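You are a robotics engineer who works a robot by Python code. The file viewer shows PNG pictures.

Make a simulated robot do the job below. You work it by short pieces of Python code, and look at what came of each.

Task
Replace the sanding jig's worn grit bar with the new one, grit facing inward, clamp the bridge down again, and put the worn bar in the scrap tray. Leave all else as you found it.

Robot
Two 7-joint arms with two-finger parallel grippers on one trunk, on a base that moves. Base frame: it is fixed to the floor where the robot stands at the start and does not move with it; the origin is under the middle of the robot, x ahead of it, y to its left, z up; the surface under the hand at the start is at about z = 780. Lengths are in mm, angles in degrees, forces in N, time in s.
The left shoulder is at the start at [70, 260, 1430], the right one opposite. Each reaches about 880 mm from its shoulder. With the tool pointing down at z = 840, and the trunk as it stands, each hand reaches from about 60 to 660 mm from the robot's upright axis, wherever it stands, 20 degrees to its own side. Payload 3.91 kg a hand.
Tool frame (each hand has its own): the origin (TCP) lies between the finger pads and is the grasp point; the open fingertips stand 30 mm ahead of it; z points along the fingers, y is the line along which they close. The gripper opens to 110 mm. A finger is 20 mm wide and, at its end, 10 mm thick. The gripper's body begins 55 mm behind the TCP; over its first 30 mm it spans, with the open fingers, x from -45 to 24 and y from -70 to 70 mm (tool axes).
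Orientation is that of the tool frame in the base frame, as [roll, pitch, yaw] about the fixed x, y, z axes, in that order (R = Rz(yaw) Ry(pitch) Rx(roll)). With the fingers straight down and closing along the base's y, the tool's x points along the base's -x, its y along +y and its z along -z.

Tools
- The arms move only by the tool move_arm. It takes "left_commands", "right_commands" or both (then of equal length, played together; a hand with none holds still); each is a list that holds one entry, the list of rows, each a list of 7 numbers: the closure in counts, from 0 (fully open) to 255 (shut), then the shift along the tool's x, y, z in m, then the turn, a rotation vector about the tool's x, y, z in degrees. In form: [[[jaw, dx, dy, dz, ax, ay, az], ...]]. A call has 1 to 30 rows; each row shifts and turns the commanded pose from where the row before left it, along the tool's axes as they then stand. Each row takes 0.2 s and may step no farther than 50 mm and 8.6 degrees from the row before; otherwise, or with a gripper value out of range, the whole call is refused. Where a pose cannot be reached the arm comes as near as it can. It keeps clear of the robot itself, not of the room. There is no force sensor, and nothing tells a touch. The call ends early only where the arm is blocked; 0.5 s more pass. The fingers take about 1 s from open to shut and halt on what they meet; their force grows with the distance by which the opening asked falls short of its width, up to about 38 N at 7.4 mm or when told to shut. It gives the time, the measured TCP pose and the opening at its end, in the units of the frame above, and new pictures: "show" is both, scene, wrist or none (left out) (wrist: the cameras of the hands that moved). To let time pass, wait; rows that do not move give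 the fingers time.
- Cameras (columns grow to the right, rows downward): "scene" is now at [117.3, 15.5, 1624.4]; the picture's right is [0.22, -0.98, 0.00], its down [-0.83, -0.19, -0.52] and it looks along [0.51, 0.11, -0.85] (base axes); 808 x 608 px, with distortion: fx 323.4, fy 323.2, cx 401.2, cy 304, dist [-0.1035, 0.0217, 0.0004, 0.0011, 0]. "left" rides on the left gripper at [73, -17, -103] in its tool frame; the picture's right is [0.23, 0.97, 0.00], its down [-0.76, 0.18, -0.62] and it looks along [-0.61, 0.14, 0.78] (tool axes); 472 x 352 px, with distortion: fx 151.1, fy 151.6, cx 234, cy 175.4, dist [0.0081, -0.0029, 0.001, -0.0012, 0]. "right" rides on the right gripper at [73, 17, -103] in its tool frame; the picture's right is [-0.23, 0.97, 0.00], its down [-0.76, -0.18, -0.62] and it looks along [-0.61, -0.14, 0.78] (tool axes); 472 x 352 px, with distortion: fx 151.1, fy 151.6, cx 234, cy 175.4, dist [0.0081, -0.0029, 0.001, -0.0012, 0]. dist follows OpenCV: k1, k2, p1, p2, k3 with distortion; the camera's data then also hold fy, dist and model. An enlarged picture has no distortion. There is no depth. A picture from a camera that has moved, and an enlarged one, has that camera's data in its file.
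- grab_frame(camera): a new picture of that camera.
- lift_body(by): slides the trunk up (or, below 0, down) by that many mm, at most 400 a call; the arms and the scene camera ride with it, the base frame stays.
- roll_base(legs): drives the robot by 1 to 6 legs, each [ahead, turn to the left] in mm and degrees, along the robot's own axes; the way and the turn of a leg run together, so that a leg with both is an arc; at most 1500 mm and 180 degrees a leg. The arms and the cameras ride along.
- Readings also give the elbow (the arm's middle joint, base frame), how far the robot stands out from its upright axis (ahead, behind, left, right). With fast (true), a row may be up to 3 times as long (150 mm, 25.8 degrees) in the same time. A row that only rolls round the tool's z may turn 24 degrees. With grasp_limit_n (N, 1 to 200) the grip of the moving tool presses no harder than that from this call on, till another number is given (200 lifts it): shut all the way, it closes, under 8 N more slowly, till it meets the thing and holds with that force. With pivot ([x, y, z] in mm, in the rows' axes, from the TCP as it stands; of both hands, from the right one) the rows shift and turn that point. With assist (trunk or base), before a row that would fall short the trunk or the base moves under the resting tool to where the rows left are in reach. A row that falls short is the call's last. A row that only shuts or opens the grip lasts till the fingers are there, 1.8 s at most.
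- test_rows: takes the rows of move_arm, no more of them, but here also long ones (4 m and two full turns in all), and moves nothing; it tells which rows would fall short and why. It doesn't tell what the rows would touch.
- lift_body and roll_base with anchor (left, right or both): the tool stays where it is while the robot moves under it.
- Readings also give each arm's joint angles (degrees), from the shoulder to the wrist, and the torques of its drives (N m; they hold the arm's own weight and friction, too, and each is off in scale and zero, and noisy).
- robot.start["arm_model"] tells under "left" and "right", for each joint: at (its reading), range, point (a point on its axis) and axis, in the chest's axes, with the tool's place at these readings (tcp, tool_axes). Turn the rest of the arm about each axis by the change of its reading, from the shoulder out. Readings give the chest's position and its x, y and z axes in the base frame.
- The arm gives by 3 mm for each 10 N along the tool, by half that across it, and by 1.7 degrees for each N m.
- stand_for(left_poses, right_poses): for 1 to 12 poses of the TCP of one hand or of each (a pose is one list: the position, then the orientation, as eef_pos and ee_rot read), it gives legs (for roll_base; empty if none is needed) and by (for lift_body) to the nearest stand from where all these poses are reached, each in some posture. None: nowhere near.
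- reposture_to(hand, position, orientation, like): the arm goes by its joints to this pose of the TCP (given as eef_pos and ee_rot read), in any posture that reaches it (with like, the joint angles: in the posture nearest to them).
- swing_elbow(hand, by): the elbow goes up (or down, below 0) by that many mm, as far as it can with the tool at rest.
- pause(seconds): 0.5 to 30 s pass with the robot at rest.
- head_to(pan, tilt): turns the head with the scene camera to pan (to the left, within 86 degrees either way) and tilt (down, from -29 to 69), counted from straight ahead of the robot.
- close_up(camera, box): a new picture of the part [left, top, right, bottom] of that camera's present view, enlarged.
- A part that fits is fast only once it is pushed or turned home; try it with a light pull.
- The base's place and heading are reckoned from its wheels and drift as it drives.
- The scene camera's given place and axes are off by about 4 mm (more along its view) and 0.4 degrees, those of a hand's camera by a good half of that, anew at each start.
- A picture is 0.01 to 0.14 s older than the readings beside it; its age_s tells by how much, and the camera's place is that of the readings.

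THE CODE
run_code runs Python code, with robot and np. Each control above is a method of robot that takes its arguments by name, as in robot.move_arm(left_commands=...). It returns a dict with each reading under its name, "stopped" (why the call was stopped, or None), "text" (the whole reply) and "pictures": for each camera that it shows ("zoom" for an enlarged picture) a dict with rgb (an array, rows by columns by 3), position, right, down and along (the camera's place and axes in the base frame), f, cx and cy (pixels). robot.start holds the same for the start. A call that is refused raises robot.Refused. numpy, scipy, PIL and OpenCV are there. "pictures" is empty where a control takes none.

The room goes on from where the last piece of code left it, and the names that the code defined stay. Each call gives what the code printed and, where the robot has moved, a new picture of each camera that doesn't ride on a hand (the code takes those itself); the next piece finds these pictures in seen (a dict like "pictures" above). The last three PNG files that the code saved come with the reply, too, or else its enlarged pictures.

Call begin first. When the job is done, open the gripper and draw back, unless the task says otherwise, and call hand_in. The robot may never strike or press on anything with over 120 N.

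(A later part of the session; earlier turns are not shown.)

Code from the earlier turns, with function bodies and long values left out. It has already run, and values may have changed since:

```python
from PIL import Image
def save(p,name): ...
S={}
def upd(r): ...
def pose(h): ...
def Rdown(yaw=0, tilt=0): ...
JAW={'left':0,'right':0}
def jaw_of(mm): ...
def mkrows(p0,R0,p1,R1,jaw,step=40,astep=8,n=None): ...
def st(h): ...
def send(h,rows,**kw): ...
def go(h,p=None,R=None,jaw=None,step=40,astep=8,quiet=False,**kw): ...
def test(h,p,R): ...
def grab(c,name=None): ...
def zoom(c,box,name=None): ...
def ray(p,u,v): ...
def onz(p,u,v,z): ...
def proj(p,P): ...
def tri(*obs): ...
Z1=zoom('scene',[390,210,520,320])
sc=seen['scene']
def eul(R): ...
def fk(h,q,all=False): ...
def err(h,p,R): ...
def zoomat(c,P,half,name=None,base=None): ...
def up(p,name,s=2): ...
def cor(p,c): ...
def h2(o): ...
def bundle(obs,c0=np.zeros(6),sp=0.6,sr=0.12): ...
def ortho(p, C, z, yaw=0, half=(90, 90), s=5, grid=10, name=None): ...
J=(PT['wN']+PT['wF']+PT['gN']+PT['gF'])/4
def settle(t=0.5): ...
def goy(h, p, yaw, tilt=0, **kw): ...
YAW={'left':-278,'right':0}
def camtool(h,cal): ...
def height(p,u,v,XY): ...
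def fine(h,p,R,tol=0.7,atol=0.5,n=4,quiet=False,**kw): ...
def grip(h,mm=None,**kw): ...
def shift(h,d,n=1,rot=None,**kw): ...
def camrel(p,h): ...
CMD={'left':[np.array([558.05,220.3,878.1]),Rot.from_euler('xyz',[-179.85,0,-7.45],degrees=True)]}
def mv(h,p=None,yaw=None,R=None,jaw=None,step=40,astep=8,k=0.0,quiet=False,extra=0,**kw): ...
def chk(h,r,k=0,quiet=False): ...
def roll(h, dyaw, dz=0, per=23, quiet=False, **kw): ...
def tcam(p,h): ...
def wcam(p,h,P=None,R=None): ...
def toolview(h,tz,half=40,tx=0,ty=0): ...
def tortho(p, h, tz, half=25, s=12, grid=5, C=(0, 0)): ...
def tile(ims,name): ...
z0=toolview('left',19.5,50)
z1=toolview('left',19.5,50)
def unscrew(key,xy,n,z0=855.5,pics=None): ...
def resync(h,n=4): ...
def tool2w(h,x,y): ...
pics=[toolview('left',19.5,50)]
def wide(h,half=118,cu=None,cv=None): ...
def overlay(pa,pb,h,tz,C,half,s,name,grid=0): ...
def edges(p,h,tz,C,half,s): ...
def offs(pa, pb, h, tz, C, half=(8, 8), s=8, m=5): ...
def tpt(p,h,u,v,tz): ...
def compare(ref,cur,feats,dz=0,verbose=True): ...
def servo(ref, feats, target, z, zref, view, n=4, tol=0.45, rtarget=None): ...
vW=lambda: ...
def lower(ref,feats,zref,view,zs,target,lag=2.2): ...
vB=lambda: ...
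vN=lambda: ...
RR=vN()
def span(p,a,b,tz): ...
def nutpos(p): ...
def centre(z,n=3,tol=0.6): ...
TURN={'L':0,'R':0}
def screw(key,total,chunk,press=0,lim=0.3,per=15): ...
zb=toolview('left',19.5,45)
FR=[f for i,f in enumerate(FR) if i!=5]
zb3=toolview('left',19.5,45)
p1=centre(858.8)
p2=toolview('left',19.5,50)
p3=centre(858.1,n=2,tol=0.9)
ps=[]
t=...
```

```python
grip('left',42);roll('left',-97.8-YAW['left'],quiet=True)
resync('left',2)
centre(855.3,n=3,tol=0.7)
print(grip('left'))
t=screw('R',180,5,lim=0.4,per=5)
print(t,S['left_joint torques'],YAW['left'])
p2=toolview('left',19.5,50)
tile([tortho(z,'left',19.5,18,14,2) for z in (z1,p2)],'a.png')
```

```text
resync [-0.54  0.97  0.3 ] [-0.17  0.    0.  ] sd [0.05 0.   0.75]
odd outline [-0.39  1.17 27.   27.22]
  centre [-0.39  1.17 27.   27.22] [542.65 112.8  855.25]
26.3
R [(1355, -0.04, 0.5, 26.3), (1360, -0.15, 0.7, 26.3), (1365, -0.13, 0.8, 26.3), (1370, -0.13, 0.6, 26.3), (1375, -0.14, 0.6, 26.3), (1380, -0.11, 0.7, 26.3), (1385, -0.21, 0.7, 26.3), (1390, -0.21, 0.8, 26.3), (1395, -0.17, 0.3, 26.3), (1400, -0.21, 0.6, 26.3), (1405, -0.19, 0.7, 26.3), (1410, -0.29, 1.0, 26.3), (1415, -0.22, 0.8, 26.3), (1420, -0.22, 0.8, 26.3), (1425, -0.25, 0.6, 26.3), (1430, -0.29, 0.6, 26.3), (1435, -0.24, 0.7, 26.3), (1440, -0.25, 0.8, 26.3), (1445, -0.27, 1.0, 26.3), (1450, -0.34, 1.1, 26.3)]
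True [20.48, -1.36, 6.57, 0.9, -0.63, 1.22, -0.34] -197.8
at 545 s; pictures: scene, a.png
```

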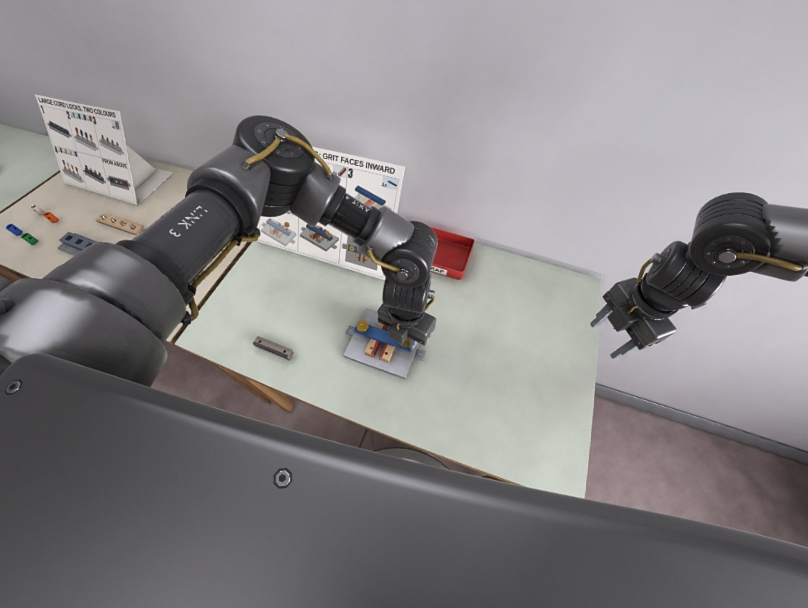

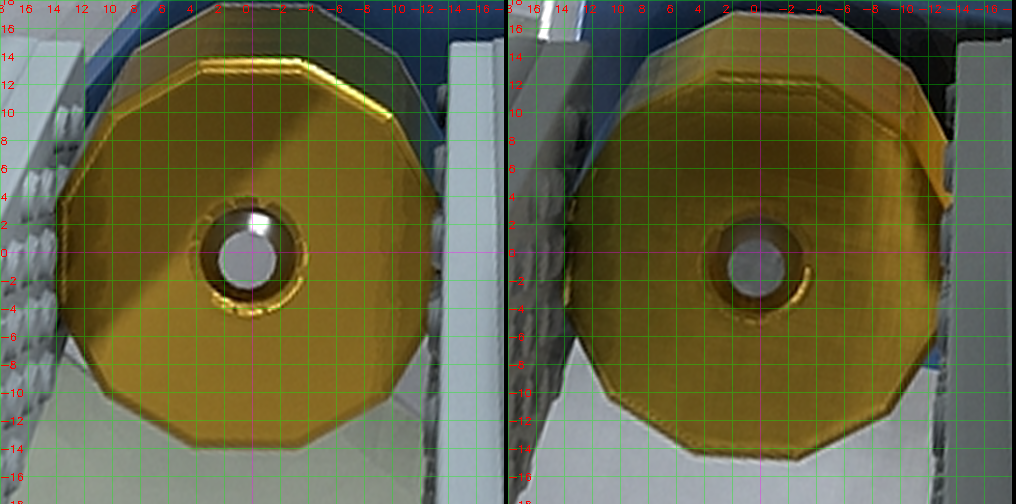

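```python
ims=[tortho(p2,'left',19.5,17,8,50)]
for i in range(3):
    t=screw('R',10,5,lim=0.7,per=5)
    ims.append(tortho(toolview('left',19.5,50),'left',19.5,17,8,50))
    if t: break
tile(ims,'a.png')
```

```text
R [(1455, -0.37, 0.9, 26.3), (1460, -0.33, 0.9, 26.3)]
R [(1465, -0.42, 1.0, 26.3), (1470, -0.39, 0.9, 26.4)]
R [(1475, -0.36, 1.0, 26.3), (1480, -0.31, 1.0, 26.8)]
at 548 s; pictures: scene, a.png
```

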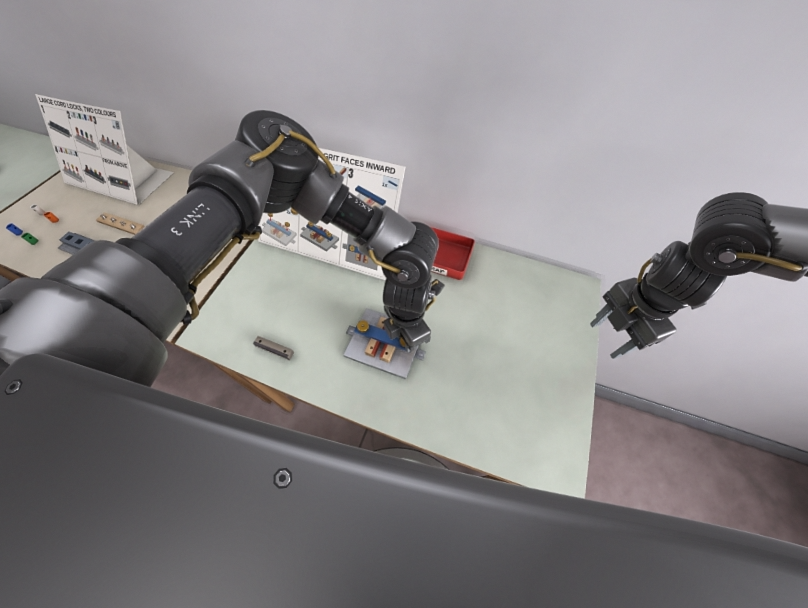

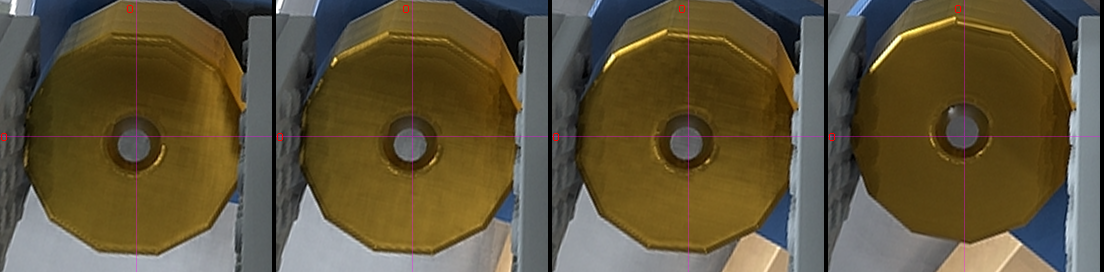

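```python
grip('left',42)
roll('left',-317.8-YAW['left'],quiet=True)
resync('left',2)
mv('left',[543.3,111.5,855.5],step=3)
fR=toolview('left',19.5,50)
mv('left',[543.3,111.5,880],step=10,quiet=True)
mv('left',[557.6,219,880],-97.8,k=0.3)
mv('left',[557.6,219,862],step=8,quiet=True)
resync('left',4)
mv('left',[557.6,219,855.3],step=4)
p1=toolview('left',19.5,50);print(nutpos(p1))
tile([tortho(z,'left',19.5,18,11,2) for z in (pics[0],fR,p1)],'a.png')
```

```text
resync [ 0.75 -0.6   0.46] [0.11 0.13 0.25] sd [0.   0.2  0.95]
left cmd [543.3 111.5 855.5] yaw -317.8 read-cmd [ 0.1 -0.8 -0.3] [ 0. -0. -0.] open 42.0 q7 -135.3 t7 0.11 t 551.7
left cmd [557.6 219.  880. ] yaw -97.8 read-cmd [-0.7 -0.8 -0.8] [0.  0.  0.2] open 42.0 q7 70.5 t7 0.03 t 558.8
resync [-0.15  0.25  0.28] [ 0.01  0.1  -0.06] sd [0.41 1.14 0.51]
left cmd [557.6 219.  855.3] yaw -97.8 read-cmd [ 1.  -0.7  0.6] [ 0. -0. -0.] open 42.0 q7 67.2 t7 0.02 t 562.8
[ 2.33  0.39 30.67 27.67]
at 563 s; pictures: scene, a.png
```

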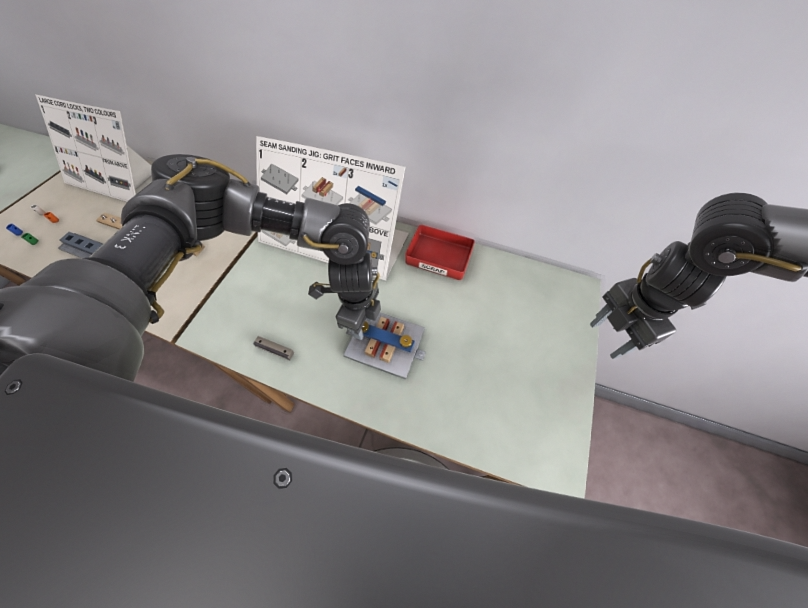

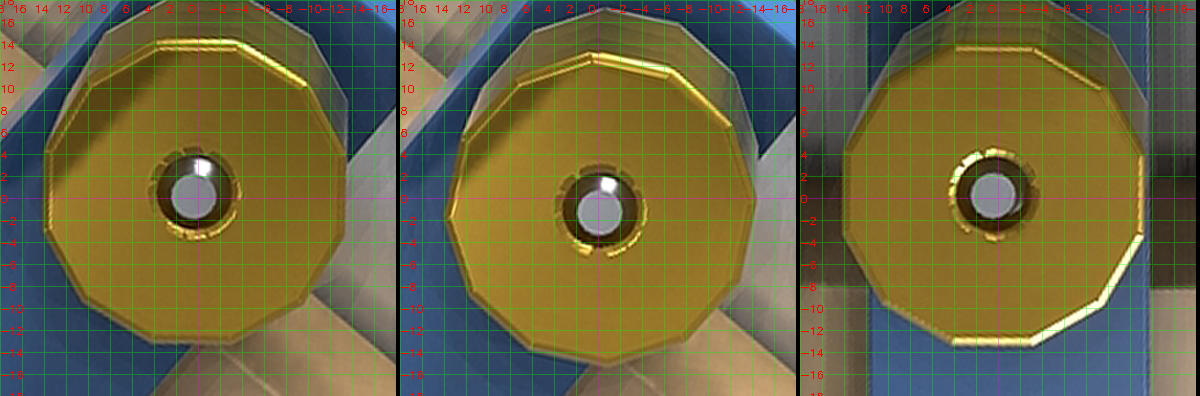

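```python
mv('left',[*(CMD['left'][0][:2]+tool2w('left',0.3,0.2)),855.1],quiet=True)
print(grip('left'))
t=screw('L',90,15,lim=0.45,per=7.5)
ims=[tortho(toolview('left',19.5,50),'left',19.5,17,7,50)]
for i in range(4):
    t=screw('L',10,5,lim=0.7,per=5)
    ims.append(tortho(toolview('left',19.5,50),'left',19.5,17,7,50))
    if t or S['left_opening']>26.65: break
tile(ims,'a.png');print(YAW['left'])
```

```text
26.1
L [(1365, 0.03, 0.1, 26.1), (1380, 0.0, 0.2, 26.1), (1395, 0.01, 0.1, 26.1), (1410, 0.0, 0.0, 26.1), (1425, -0.04, 0.1, 26.1), (1440, -0.02, 0.1, 26.1)]
L [(1445, -0.09, 0.2, 26.1), (1450, -0.06, 0.0, 26.1)]
L [(1455, -0.12, 0.4, 26.1), (1460, -0.07, 0.2, 26.1)]
L [(1465, -0.09, 0.1, 26.1), (1470, -0.1, 0.3, 26.1)]
L [(1475, -0.07, 0.3, 26.1), (1480, -0.11, 0.4, 26.1)]
-227.8
at 573 s; pictures: scene, a.png
```

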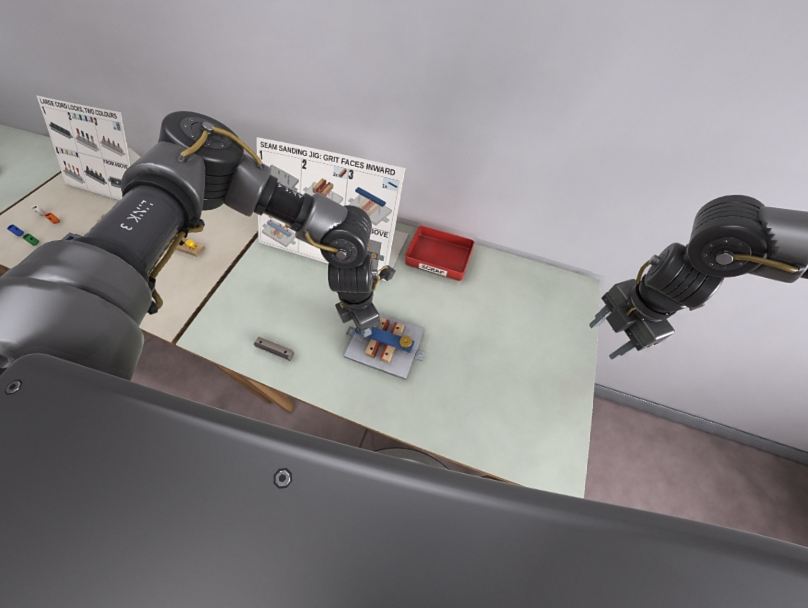

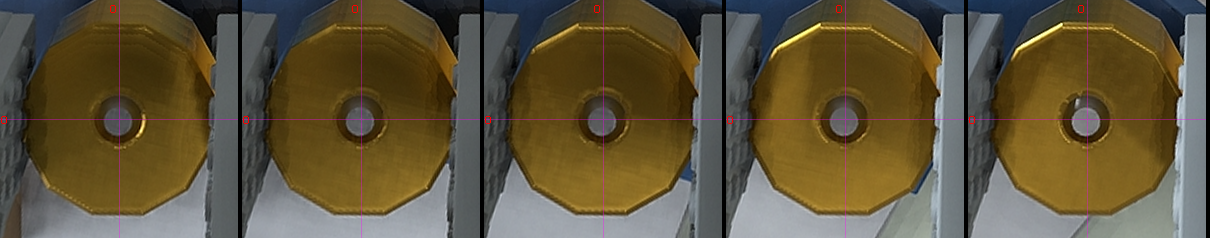

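```python
t=screw('L',20,10,lim=0.7,per=5)
grip('left',42)
roll('left',-67.8-YAW['left'],quiet=True)
resync('left',2)
p1=centre(855.0,n=3,tol=0.7)
print(grip('left'))
t=screw('L',180,10,lim=0.38,per=5)
ims=[tortho(p1,'left',19.5,17,7,50),tortho(toolview('left',19.5,50),'left',19.5,17,7,50)]
print(S['left_joint torques'])
tile(ims,'a.png');print(YAW['left'])
```

```text
L [(1490, -0.12, 0.4, 26.1), (1500, -0.09, 0.2, 26.1)]
resync [ 0.56 -0.22  0.92] [ 0.17 -0.29 -0.  ] sd [0.4  0.25 1.3 ]
  centre [ 1.17 -0.22 31.   27.56] [558.5 219.2 855. ]
26.3
L [(1510, -0.15, 0.3, 26.3), (1520, -0.11, 0.2, 26.3), (1530, -0.43, 0.5, 26.3)]
[23.11, -0.11, 8.8, -0.36, -0.09, -0.17, -0.43]
-97.80000000000001
at 583 s; pictures: scene, a.png
```

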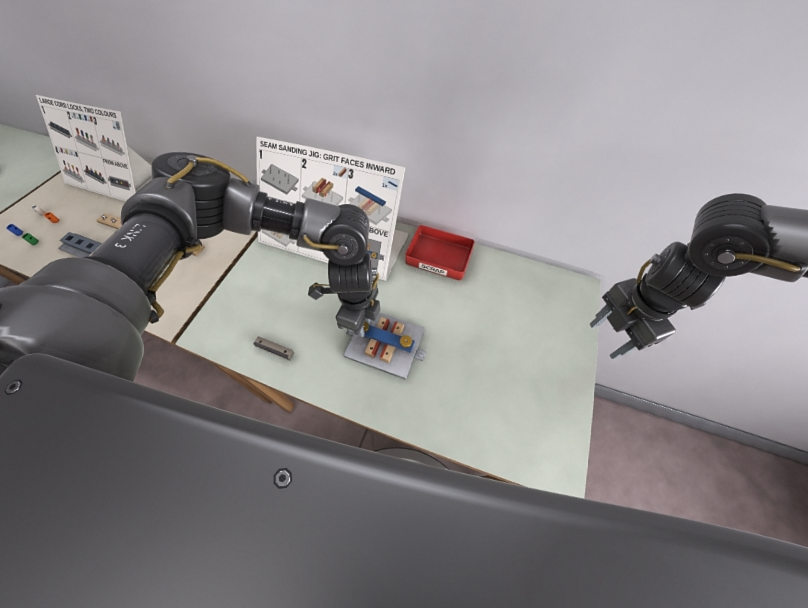

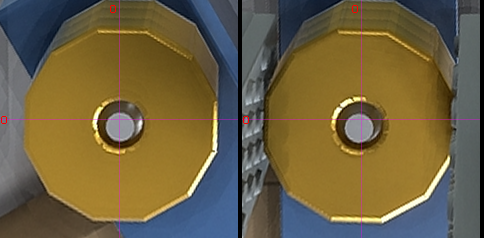

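```python
ims=[ims[-1]]
for i in range(2):
    t=screw('L',4,4,lim=0.9,per=4)
    ims.append(tortho(toolview('left',19.5,50),'left',19.5,17,7,50))
    if t: break
tile(ims,'a.png');print(YAW['left'])
```

```text
L [(1534, -0.46, 0.9, 26.3)]
L [(1538, -0.4, 0.6, 27.0)]
-105.80000000000001
at 584 s; pictures: scene, a.png
```

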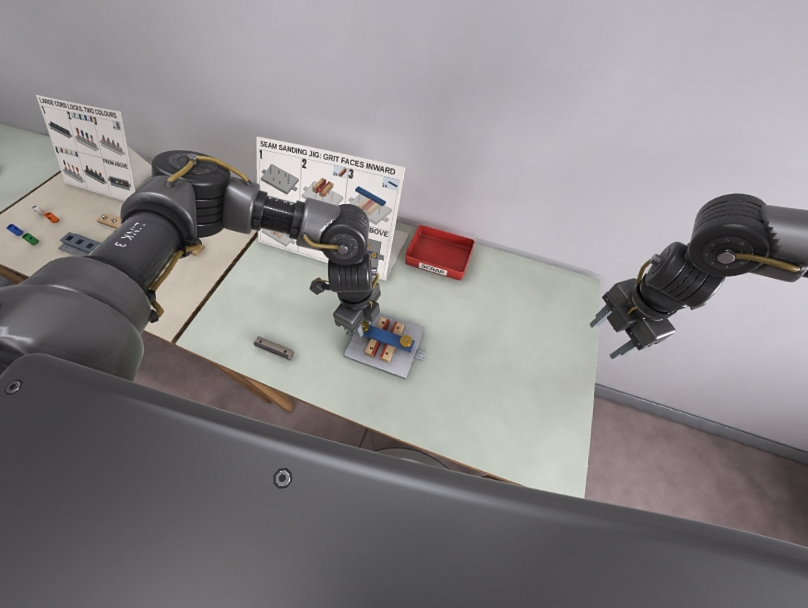

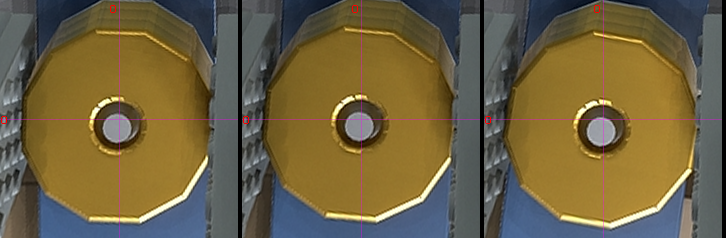

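```python
grip('left',42)
roll('left',-317.8-YAW['left'],quiet=True)
fL=toolview('left',19.5,50)
p=CMD['left'][0];mv('left',[p[0],p[1],880],step=10,quiet=True)
mv('left',[543.5,111.5,880],-65.8,k=0.3)
mv('left',[543.5,111.5,862],step=8,quiet=True)
resync('left',4)
mv('left',[543.5,111.5,855.0],step=4)
p1=centre(855.0,n=3,tol=0.6)
tile([tortho(z,'left',19.5,18,11,2) for z in (z0,fL,p1)],'a.png')
```

```text
left cmd [543.5 111.5 880. ] yaw -65.8 read-cmd [ 0.9  0.1 -0.7] [-0.26  0.1   0.2 ] open 41.9 q7 113.5 t7 0.02 t 595.6
resync [ 0.32 -0.92  1.25] [-0.12  0.1   0.04] sd [0.2  0.78 0.47]
left cmd [543.5 111.5 855. ] yaw -65.8 read-cmd [-0.2 -0.8 -0.9] [0.02 0.01 0.  ] open 41.9 q7 110.2 t7 0.05 t 599.7
  centre [ 2.06  0.28 31.22 27.67] [545.64 110.83 855.  ]
at 601 s; pictures: scene, a.png
```

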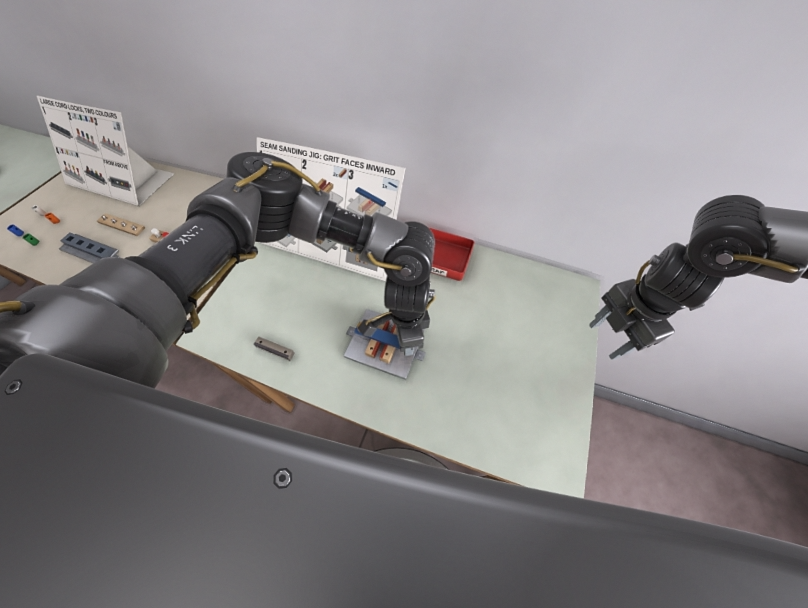

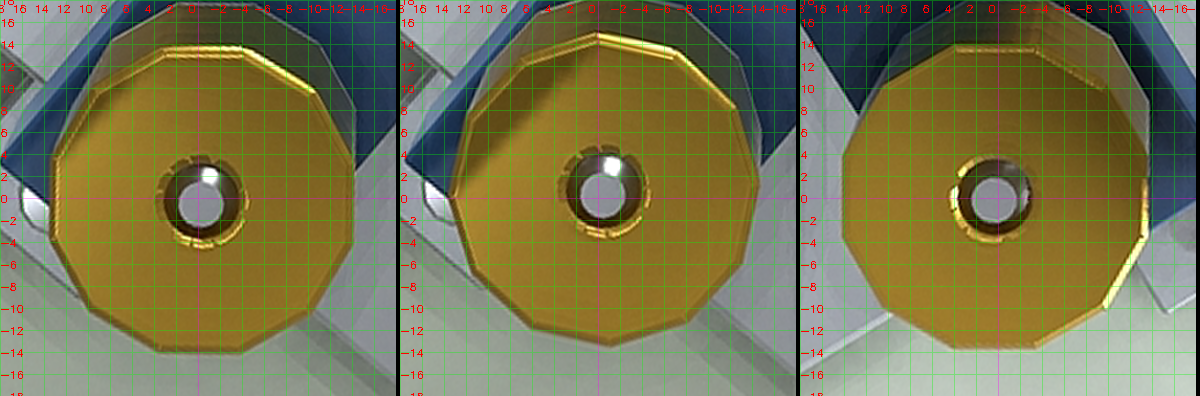

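```python
print(grip('left'));TURN['R']=1467
ims=[tortho(toolview('left',19.5,50),'left',19.5,17,7,50)]
for i in range(24):
    t=screw('R',5,5,lim=0.9,per=5)
    if t or S['left_opening']>26.65: break
    if i%4==3: ims.append(tortho(toolview('left',19.5,50),'left',19.5,17,7,50))
ims.append(tortho(toolview('left',19.5,50),'left',19.5,17,7,50))
print(S['left_joint torques'])
tile(ims[-5:],'a.png');print(YAW['left'])
```

```text
26.1
R [(1472, -0.16, 0.2, 26.1)]
R [(1477, -0.19, 0.4, 26.1)]
R [(1482, -0.1, 0.4, 26.1)]
R [(1487, -0.13, 0.4, 26.1)]
R [(1492, -0.1, 0.4, 26.1)]
R [(1497, -0.17, 0.3, 26.1)]
R [(1502, -0.18, 0.2, 26.1)]
R [(1507, -0.19, 0.1, 26.1)]
R [(1512, -0.27, 0.5, 26.1)]
R [(1517, -0.47, 0.5, 26.7)]
[23.59, -0.32, 8.19, -0.37, -0.66, -0.2, -0.47]
-115.8
at 607 s; pictures: scene, a.png
```

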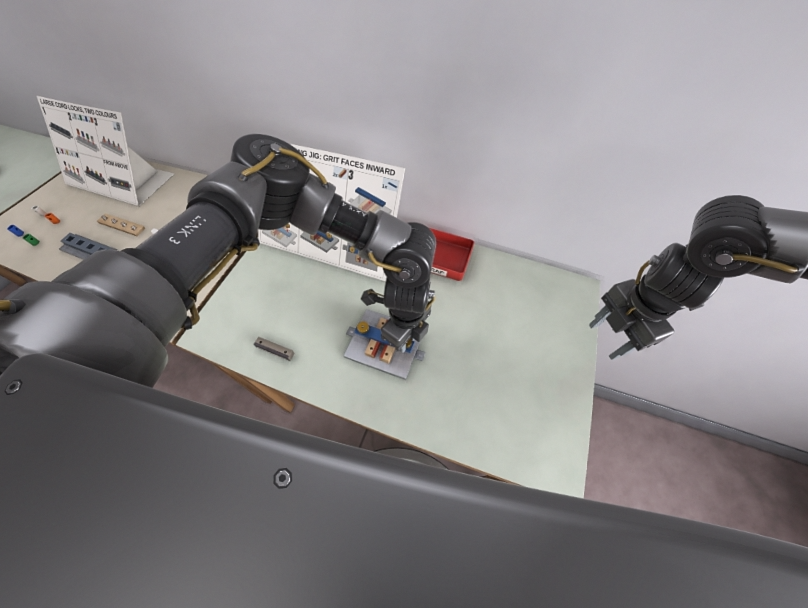

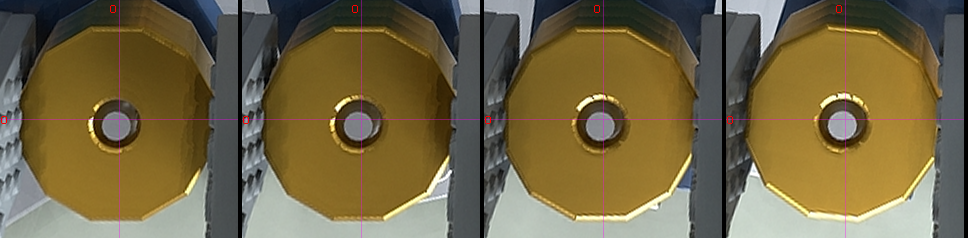

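```python
ims=[]
def retry(key):
    centre(855.0,n=3,tol=0.6)
    print(grip('left'))
    ims.append(tortho(toolview('left',19.5,50),'left',19.5,17,8,50))
    for i in range(3):
        t=screw(key,3,3,lim=0.9,per=3)
        if t or S['left_opening']>26.75: break
    ims.append(tortho(toolview('left',19.5,50),'left',19.5,17,8,50))
    grip('left',42)
grip('left',42)
roll('left',-78.8-YAW['left'],quiet=True)
retry('R')
p=CMD['left'][0];mv('left',[p[0],p[1],880],step=10,quiet=True)
mv('left',[558,219,880],-62.8,k=0.3)
mv('left',[558,219,862],step=8,quiet=True)
resync('left',2)
mv('left',[558,219,855],step=4)
retry('L')
p=CMD['left'][0];mv('left',[p[0],p[1],900],step=10,quiet=True)
tile(ims,'a.png')
```

```text
odd outline [ 0.83 -0.61 29.67 27.44]
  centre [ 0.83 -0.61 29.67 27.44] [545.64 110.83 854.86]
26.4
R [(1520, -0.43, 0.5, 26.2)]
R [(1523, -0.48, 0.9, 26.3)]
R [(1526, -0.42, 0.6, 26.4)]
left cmd [558. 219. 880.] yaw -62.8 read-cmd [-0.5 -2.6  0.1] [ 0.18 -0.13 -0.2 ] open 41.9 q7 105.6 t7 0.06 t 614.3
resync [-1.25  0.4   0.4 ] [ 0.1  -0.05 -0.14] sd [1.05 1.2  0.5 ]
left cmd [558. 219. 855.] yaw -62.8 read-cmd [ 0.7  0.5 -0.9] [-0.07  0.13  0.  ] open 41.9 q7 101.9 t7 0.08 t 617.2
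  centre [ 1.5   0.22 31.44 27.56] [557.66 217.74 855.  ]
26.3
L [(1541, -0.27, 0.9, 26.3)]
L [(1544, -0.42, 0.8, 26.6)]
L [(1547, -0.39, 1.1, 26.7)]
at 623 s; pictures: scene, a.png
```

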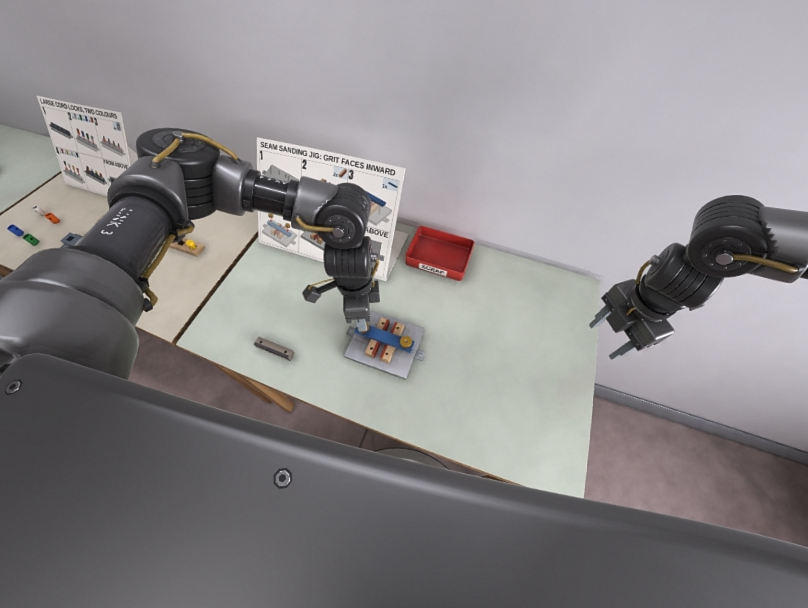

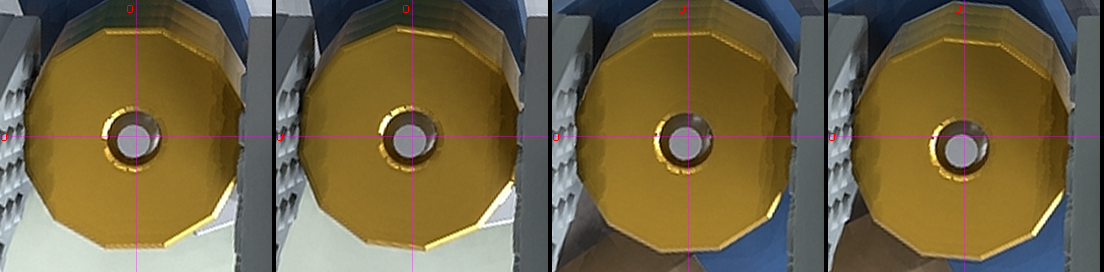

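```python
mv('left',[470,425,900],-187.3,jaw=0,k=0.3)
sc2=grab('scene')
zt=zoomat('scene',[855,85,800],48,'a.png')
zc=zoomat('scene',J,45,'b.png')
print(tri((sc,398,174),(sc2,406,167)),tri((sc,385,269),(sc2,387,280)))
for t in (0,20,30,40):
    print(t,end=' ');test('left',[850,85,815],Rdown(-188,t))
```

```text
left cmd [470. 425. 900.] yaw -187.3 read-cmd [ 1.2  1.1 -0. ] [-0.16  0.32  0.1 ] open 109.8 q7 -39.5 t7 0.09 t 626.6
(array([ 867.66,  191.98, 1049.37]), [4.0, 4.0]) (array([656.79, 185.73, 887.29]), [0.8, 0.8])
0 left hand would fall short: row 9, 10, 11 (row 9: joint 3 at its end (1 is at the shoulder); short by 18.0 mm and 0.0 degrees; no clear posture reaches the last pose from here; it does with the base 100.0 mm ahead and 0.0 to the left and the trunk moved by -150.0; with assist the robot looks for a place from which the rows are in reach)
20 left hand would fall short: row 11 (row 11: joint 3 at its end (1 is at the shoulder); short by 40.0 mm and 2.0 degrees; the last pose is in reach with the trunk moved by -50.0 mm; with assist the robot looks for a place from which the rows are in reach)
30 left hand would fall short: row 11 (row 11: joint 3 at its end (1 is at the shoulder); short by 10.0 mm and 1.0 degrees; another posture of the arm reaches the last pose; with assist the robot looks for a place from which the rows are in reach)
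40 every row is in reach
at 627 s; pictures: scene, a.png, b.png
```

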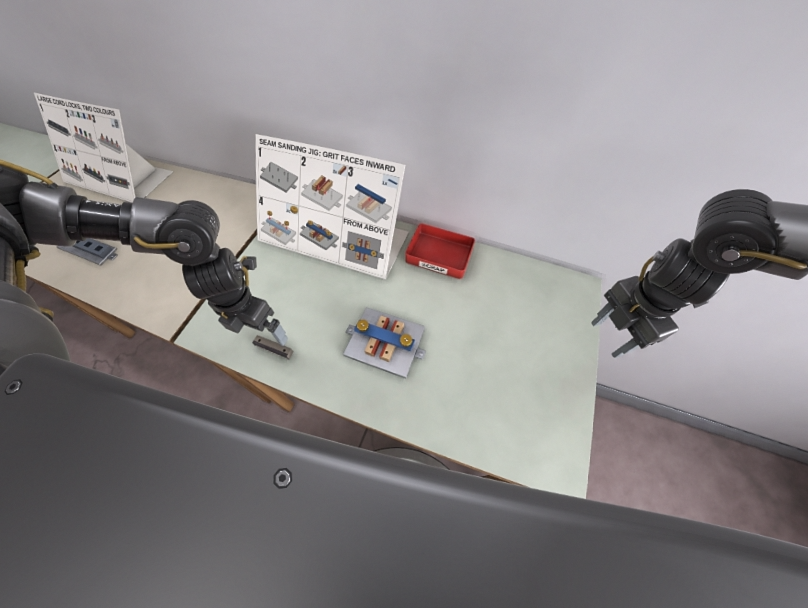

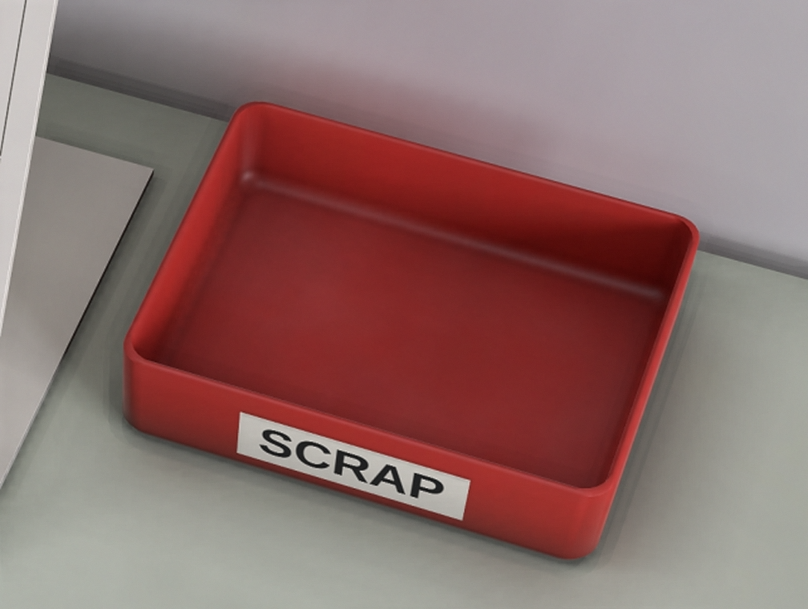

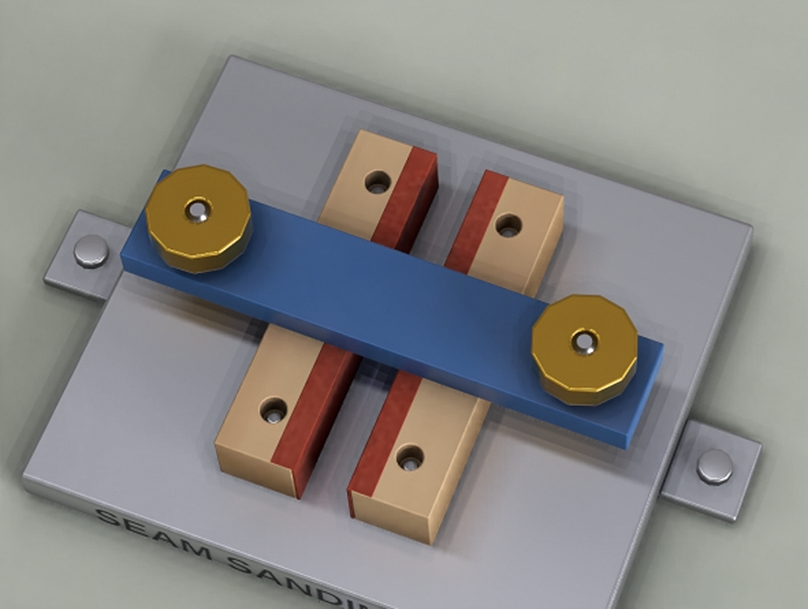

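```python
for a,b in [((170,80),(255,101)),((418,147),(698,228)),((360,295),(605,497)),((98,215),(126,352))]:
    print(tri((Z1,*a),(zt,*b)),onz(zt,*b,820))
B=onz(zt,585,558,780);o,d=ray(zt,598,498);print(B,o+d*((B[:2]-o[:2])@d[:2]/(d[:2]@d[:2])))
Rt=Rdown(-187.3,20);zt_=Rt.apply([0,0,1]);print(zt_)
G=np.array([470,425,790.])-25*zt_;G[2]=815;print(G)
mv('left',G-30*zt_,R=Rt,step=15)
resync('left',2)
mv('left',G-30*zt_,R=Rt)
zw=wide('left',130,236,130);up(zw,'a.png')
Image.fromarray(ortho(wcam(zw,'left'),(470,425),800,-7.3,(25,65),7,5)).save('b.png')
```

```text
(array([809.74, 136.69, 932.94]), [0.12, 0.12]) [923.65 152.68 820.  ]
(array([841.57,  -2.91, 879.44]), [0.81, 0.81]) [898.1   -8.38 820.  ]
(array([718.19,  13.56, 892.19]), [0.1, 0.1]) [775.15   8.64 820.  ]
(array([703.45, 152.67, 936.86]), [0.14, 0.14]) [799.93 172.68 820.  ]
[779.7   9.3 780. ] [779.79  10.34 812.98]
[ 0.34 -0.04 -0.94]
[461.52 426.09 815.  ]
left cmd [451.34 427.39 843.19] yaw -187.3 read-cmd [ 0.76 -0.79 -0.69] [ 0.21  0.17 -0.03] open 109.8 q7 -69.6 t7 -0.01 t 627.9
resync [ 1.46 -0.59 -0.94] [ 0.11  0.14 -0.07] sd [0.1  0.3  0.35]
left cmd [451.34 427.39 843.19] yaw -187.3 read-cmd [-1.44  0.91  0.01] [ 0.12  0.19 -0.07] open 109.8 q7 -70.1 t7 0.05 t 629.5
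at 630 s; pictures: scene, a.png, b.png
```

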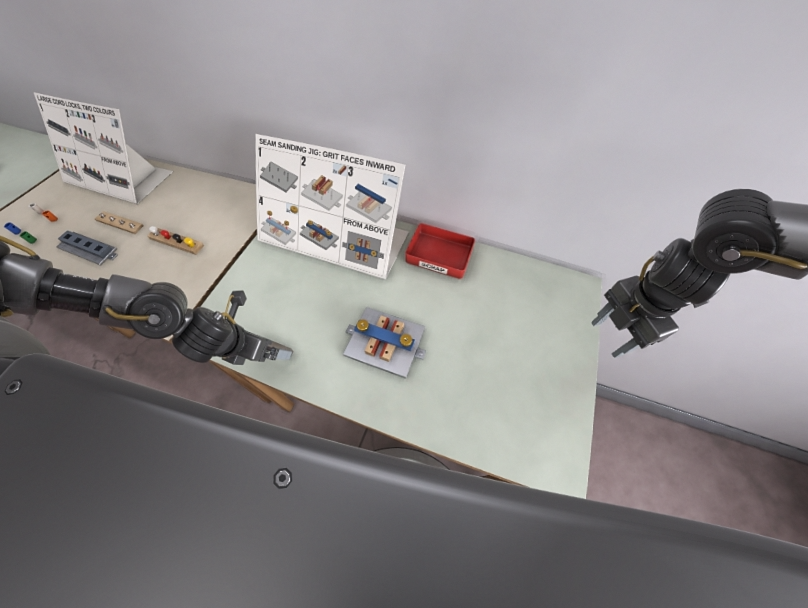

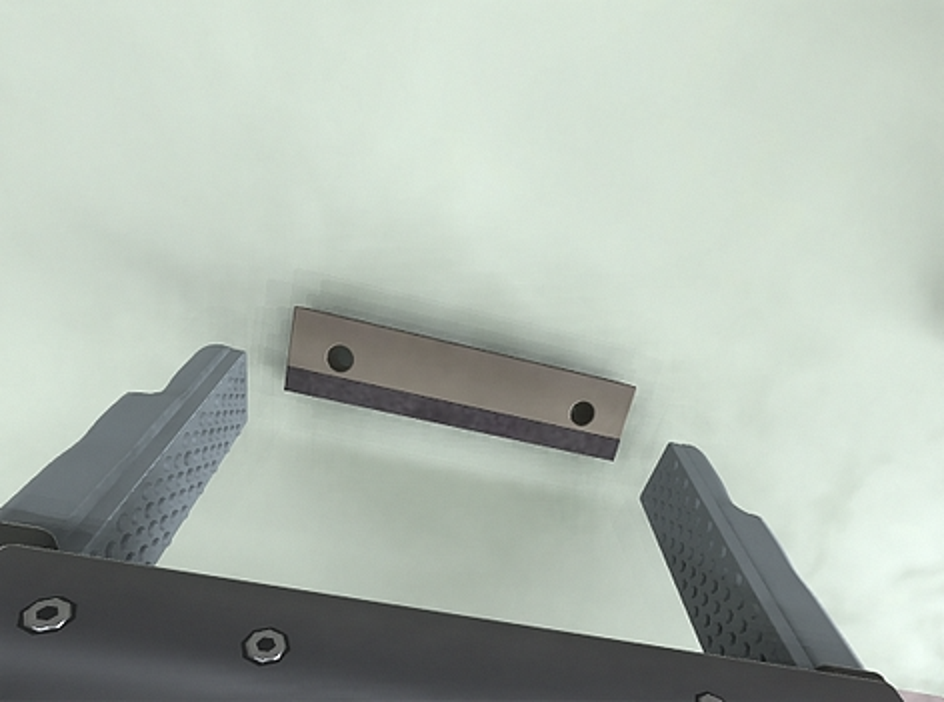

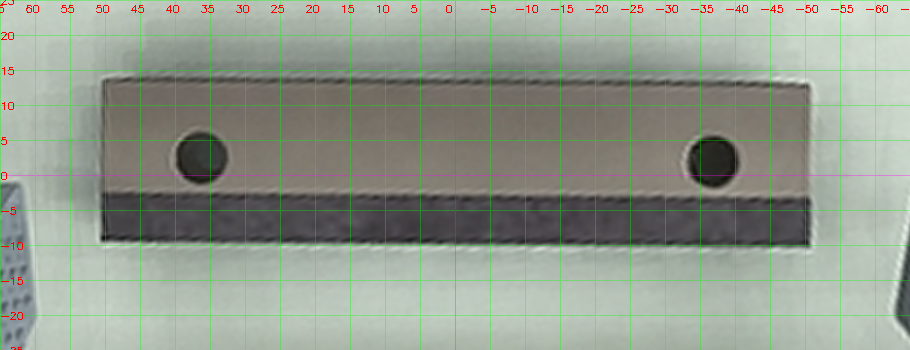

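```python
G=G+[2.5,-0.3,0]
mv('left',G,step=6)
print(grip('left'))
mv('left',G+[0,0,15],step=5)
mv('left',[560,380,1030],step=30)
mv('right',[560,-300,1080])
r=upd(robot.lift_body(by=-120));print(r['stopped'],S['chest position'])
settle()
for h in('left','right'):
    CMD[h][0]=CMD[h][0]-[0,0,120]
resync('left',2)
TC=np.mean([onz(zt,*b,814) for b in [(255,101),(698,228),(605,497),(126,352)]],0);print(TC)
def test2(h,way):
    p0,R0=CMD[h];rows=[]
    for p,R in way:
        p=np.array(p,float);rows+=mkrows(p0,R0,p,R,JAW[h],48,8.5);p0,R0=p,R
    print(robot.test_rows(**{h+'_commands':[rows]})['text'])
Rt2=Rdown(-188,20)
test2('left',[([620,90,900],Rt2),([TC[0]-15,TC[1],890],Rt2),([TC[0]-15,TC[1],818],Rt2)])
```

```text
left cmd [464.02 425.79 815.  ] yaw -187.3 read-cmd [-1.82  1.01 -0.8 ] [ 0.12  0.19 -0.07] open 109.8 q7 -71.9 t7 0.03 t 631.0
99.4
left cmd [464.02 425.79 830.  ] yaw -187.3 read-cmd [-0.02  0.71  0.9 ] [-0.47  0.06 -0.07] open 99.4 q7 -70.4 t7 0.1 t 633.3
left cmd [ 560.  380. 1030.] yaw -187.3 read-cmd [-1.1  0.6  1.9] [0.01 0.1  0.  ] open 99.4 q7 -26.6 t7 0.03 t 635.4
right cmd [ 560. -300. 1080.] yaw 120 read-cmd [ 2.1 -0.2  0.8] [0.09 0.05 0.1 ] open 59.8 q7 39.0 t7 0.0 t 637.1
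None [115.5, 40.1, 1190.9]
resync [-1.6   0.55  0.65] [-0.08  0.11 -0.03] sd [0.1  0.15 0.35]
[854.6   81.63 814.  ]
every row is in reach
at 641 s; pictures: scene
```

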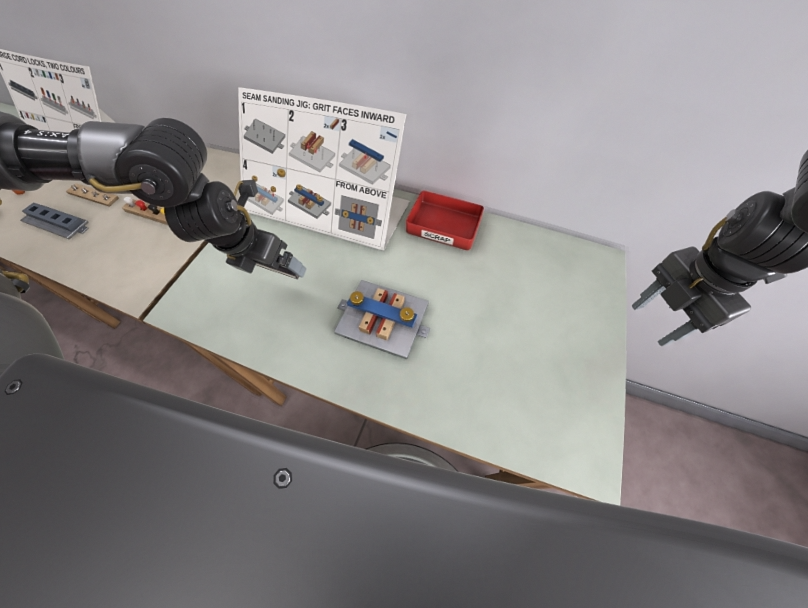

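```python
mv('left',[620,90,905],R=Rt2,step=30)
mv('left',[770,85,895],step=25)
print([p.round() for p in fk('left',S['left_joint angles'],True)[2]],S['left_joint angles'])
zx=grab('left');up(zx,'a.png')
```

```text
left cmd [620.  90. 905.] yaw -187.3 read-cmd [ 0.1 -0.7 -1.7] [0.01 0.1  0.4 ] open 99.4 q7 4.1 t7 0.11 t 643.2
left cmd [770.  85. 895.] yaw -187.3 read-cmd [ 1.5 -0.3 -1.6] [ 0.08 -0.11  0.23] open 99.4 q7 -27.0 t7 0.07 t 645.1
[array([ 185.,  228., 1194.]), array([ 185.,  300., 1194.]), array([ 298.,  304., 1207.]), array([ 563.,  285., 1222.]), array([ 685.,   99., 1148.]), array([ 706.,   94., 1073.]), array([ 725.,   92., 1022.])] [96.2, 1.9, -114.7, 70.7, -59.6, -4.2, -27.0]
at 645 s; pictures: scene, a.png
```

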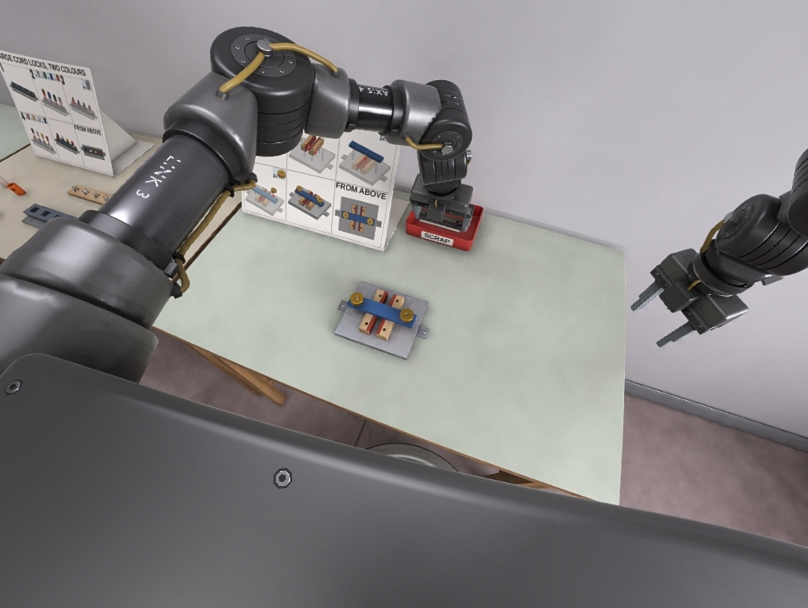

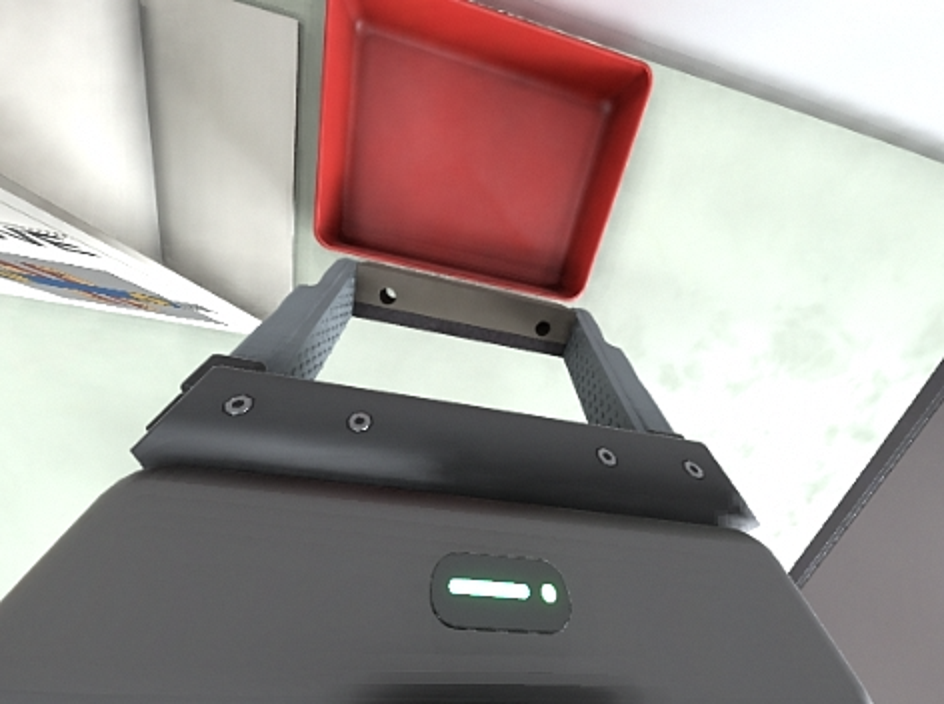

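```python
q=wcam(zx,'left')
for a,b in [((652,64),(698,228)),((580,301),(605,497)),((315,243),(126,352))]:
    print(tri((q,a[0]/2,a[1]/2),(zt,*b)))
c=[onz(q,u/2,v/2,815) for u,v in [(652,64),(315,243)]];print(c,np.mean(c,0))
T2=np.mean(c,0)
print([onz(q,u/2,v/2,783) for u,v in [(360,28),(606,106),(565,288),(338,240)]])
tgt=np.array([T2[0]-12,T2[1]+1.5])
mv('left',[*tgt,880],step=20,k=0.3)
mv('left',[*tgt,845],step=10,k=0.3)
zx=grab('left');up(zx,'a.png');zoomat('scene',[850,85,810],50,'b.png');
print([p.round() for p in fk('left',S['left_joint angles'],True)[2]],S['left_joint angles'],S['left_joint torques'])
```

```text
(array([907.05, -11.  , 814.86]), [3.45, 3.45])
(array([777.46,   5.98, 819.54]), [2.98, 2.98])
(array([801.88, 172.9 , 817.5 ]), [0.22, 0.22])
[array([910.  , -14.01, 815.  ]), array([801.78, 173.63, 815.  ])] [855.89  79.81 815.  ]
[array([922.7 , 150.63, 783.  ]), array([901.48,  -6.19, 783.  ]), array([782.63,  -0.18, 783.  ]), array([804.4, 170.2, 783. ])]
left cmd [843.89  81.31 880.  ] yaw -187.3 read-cmd [ 1.31 -1.51  1.6 ] [ 0.19 -0.03  0.27] open 99.4 q7 -42.8 t7 0.12 t 646.3
left cmd [843.89  81.31 845.  ] yaw -187.3 read-cmd [-1.09  0.59 -0.2 ] [ 0.02 -0.1   0.15] open 99.4 q7 -43.8 t7 0.07 t 647.4
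[array([ 185.,  228., 1194.]), array([ 185.,  301., 1194.]), array([ 297.,  279., 1188.]), array([ 550.,  204., 1157.]), array([ 741.,   85., 1092.]), array([ 779.,   91., 1024.]), array([798.,  89., 973.])] [86.8, -10.9, -123.9, 32.1, -52.7, 11.7, -43.8] [28.55, -0.65, 4.01, -3.83, 0.61, -0.49, 0.07]
at 647 s; pictures: scene, a.png, b.png
```

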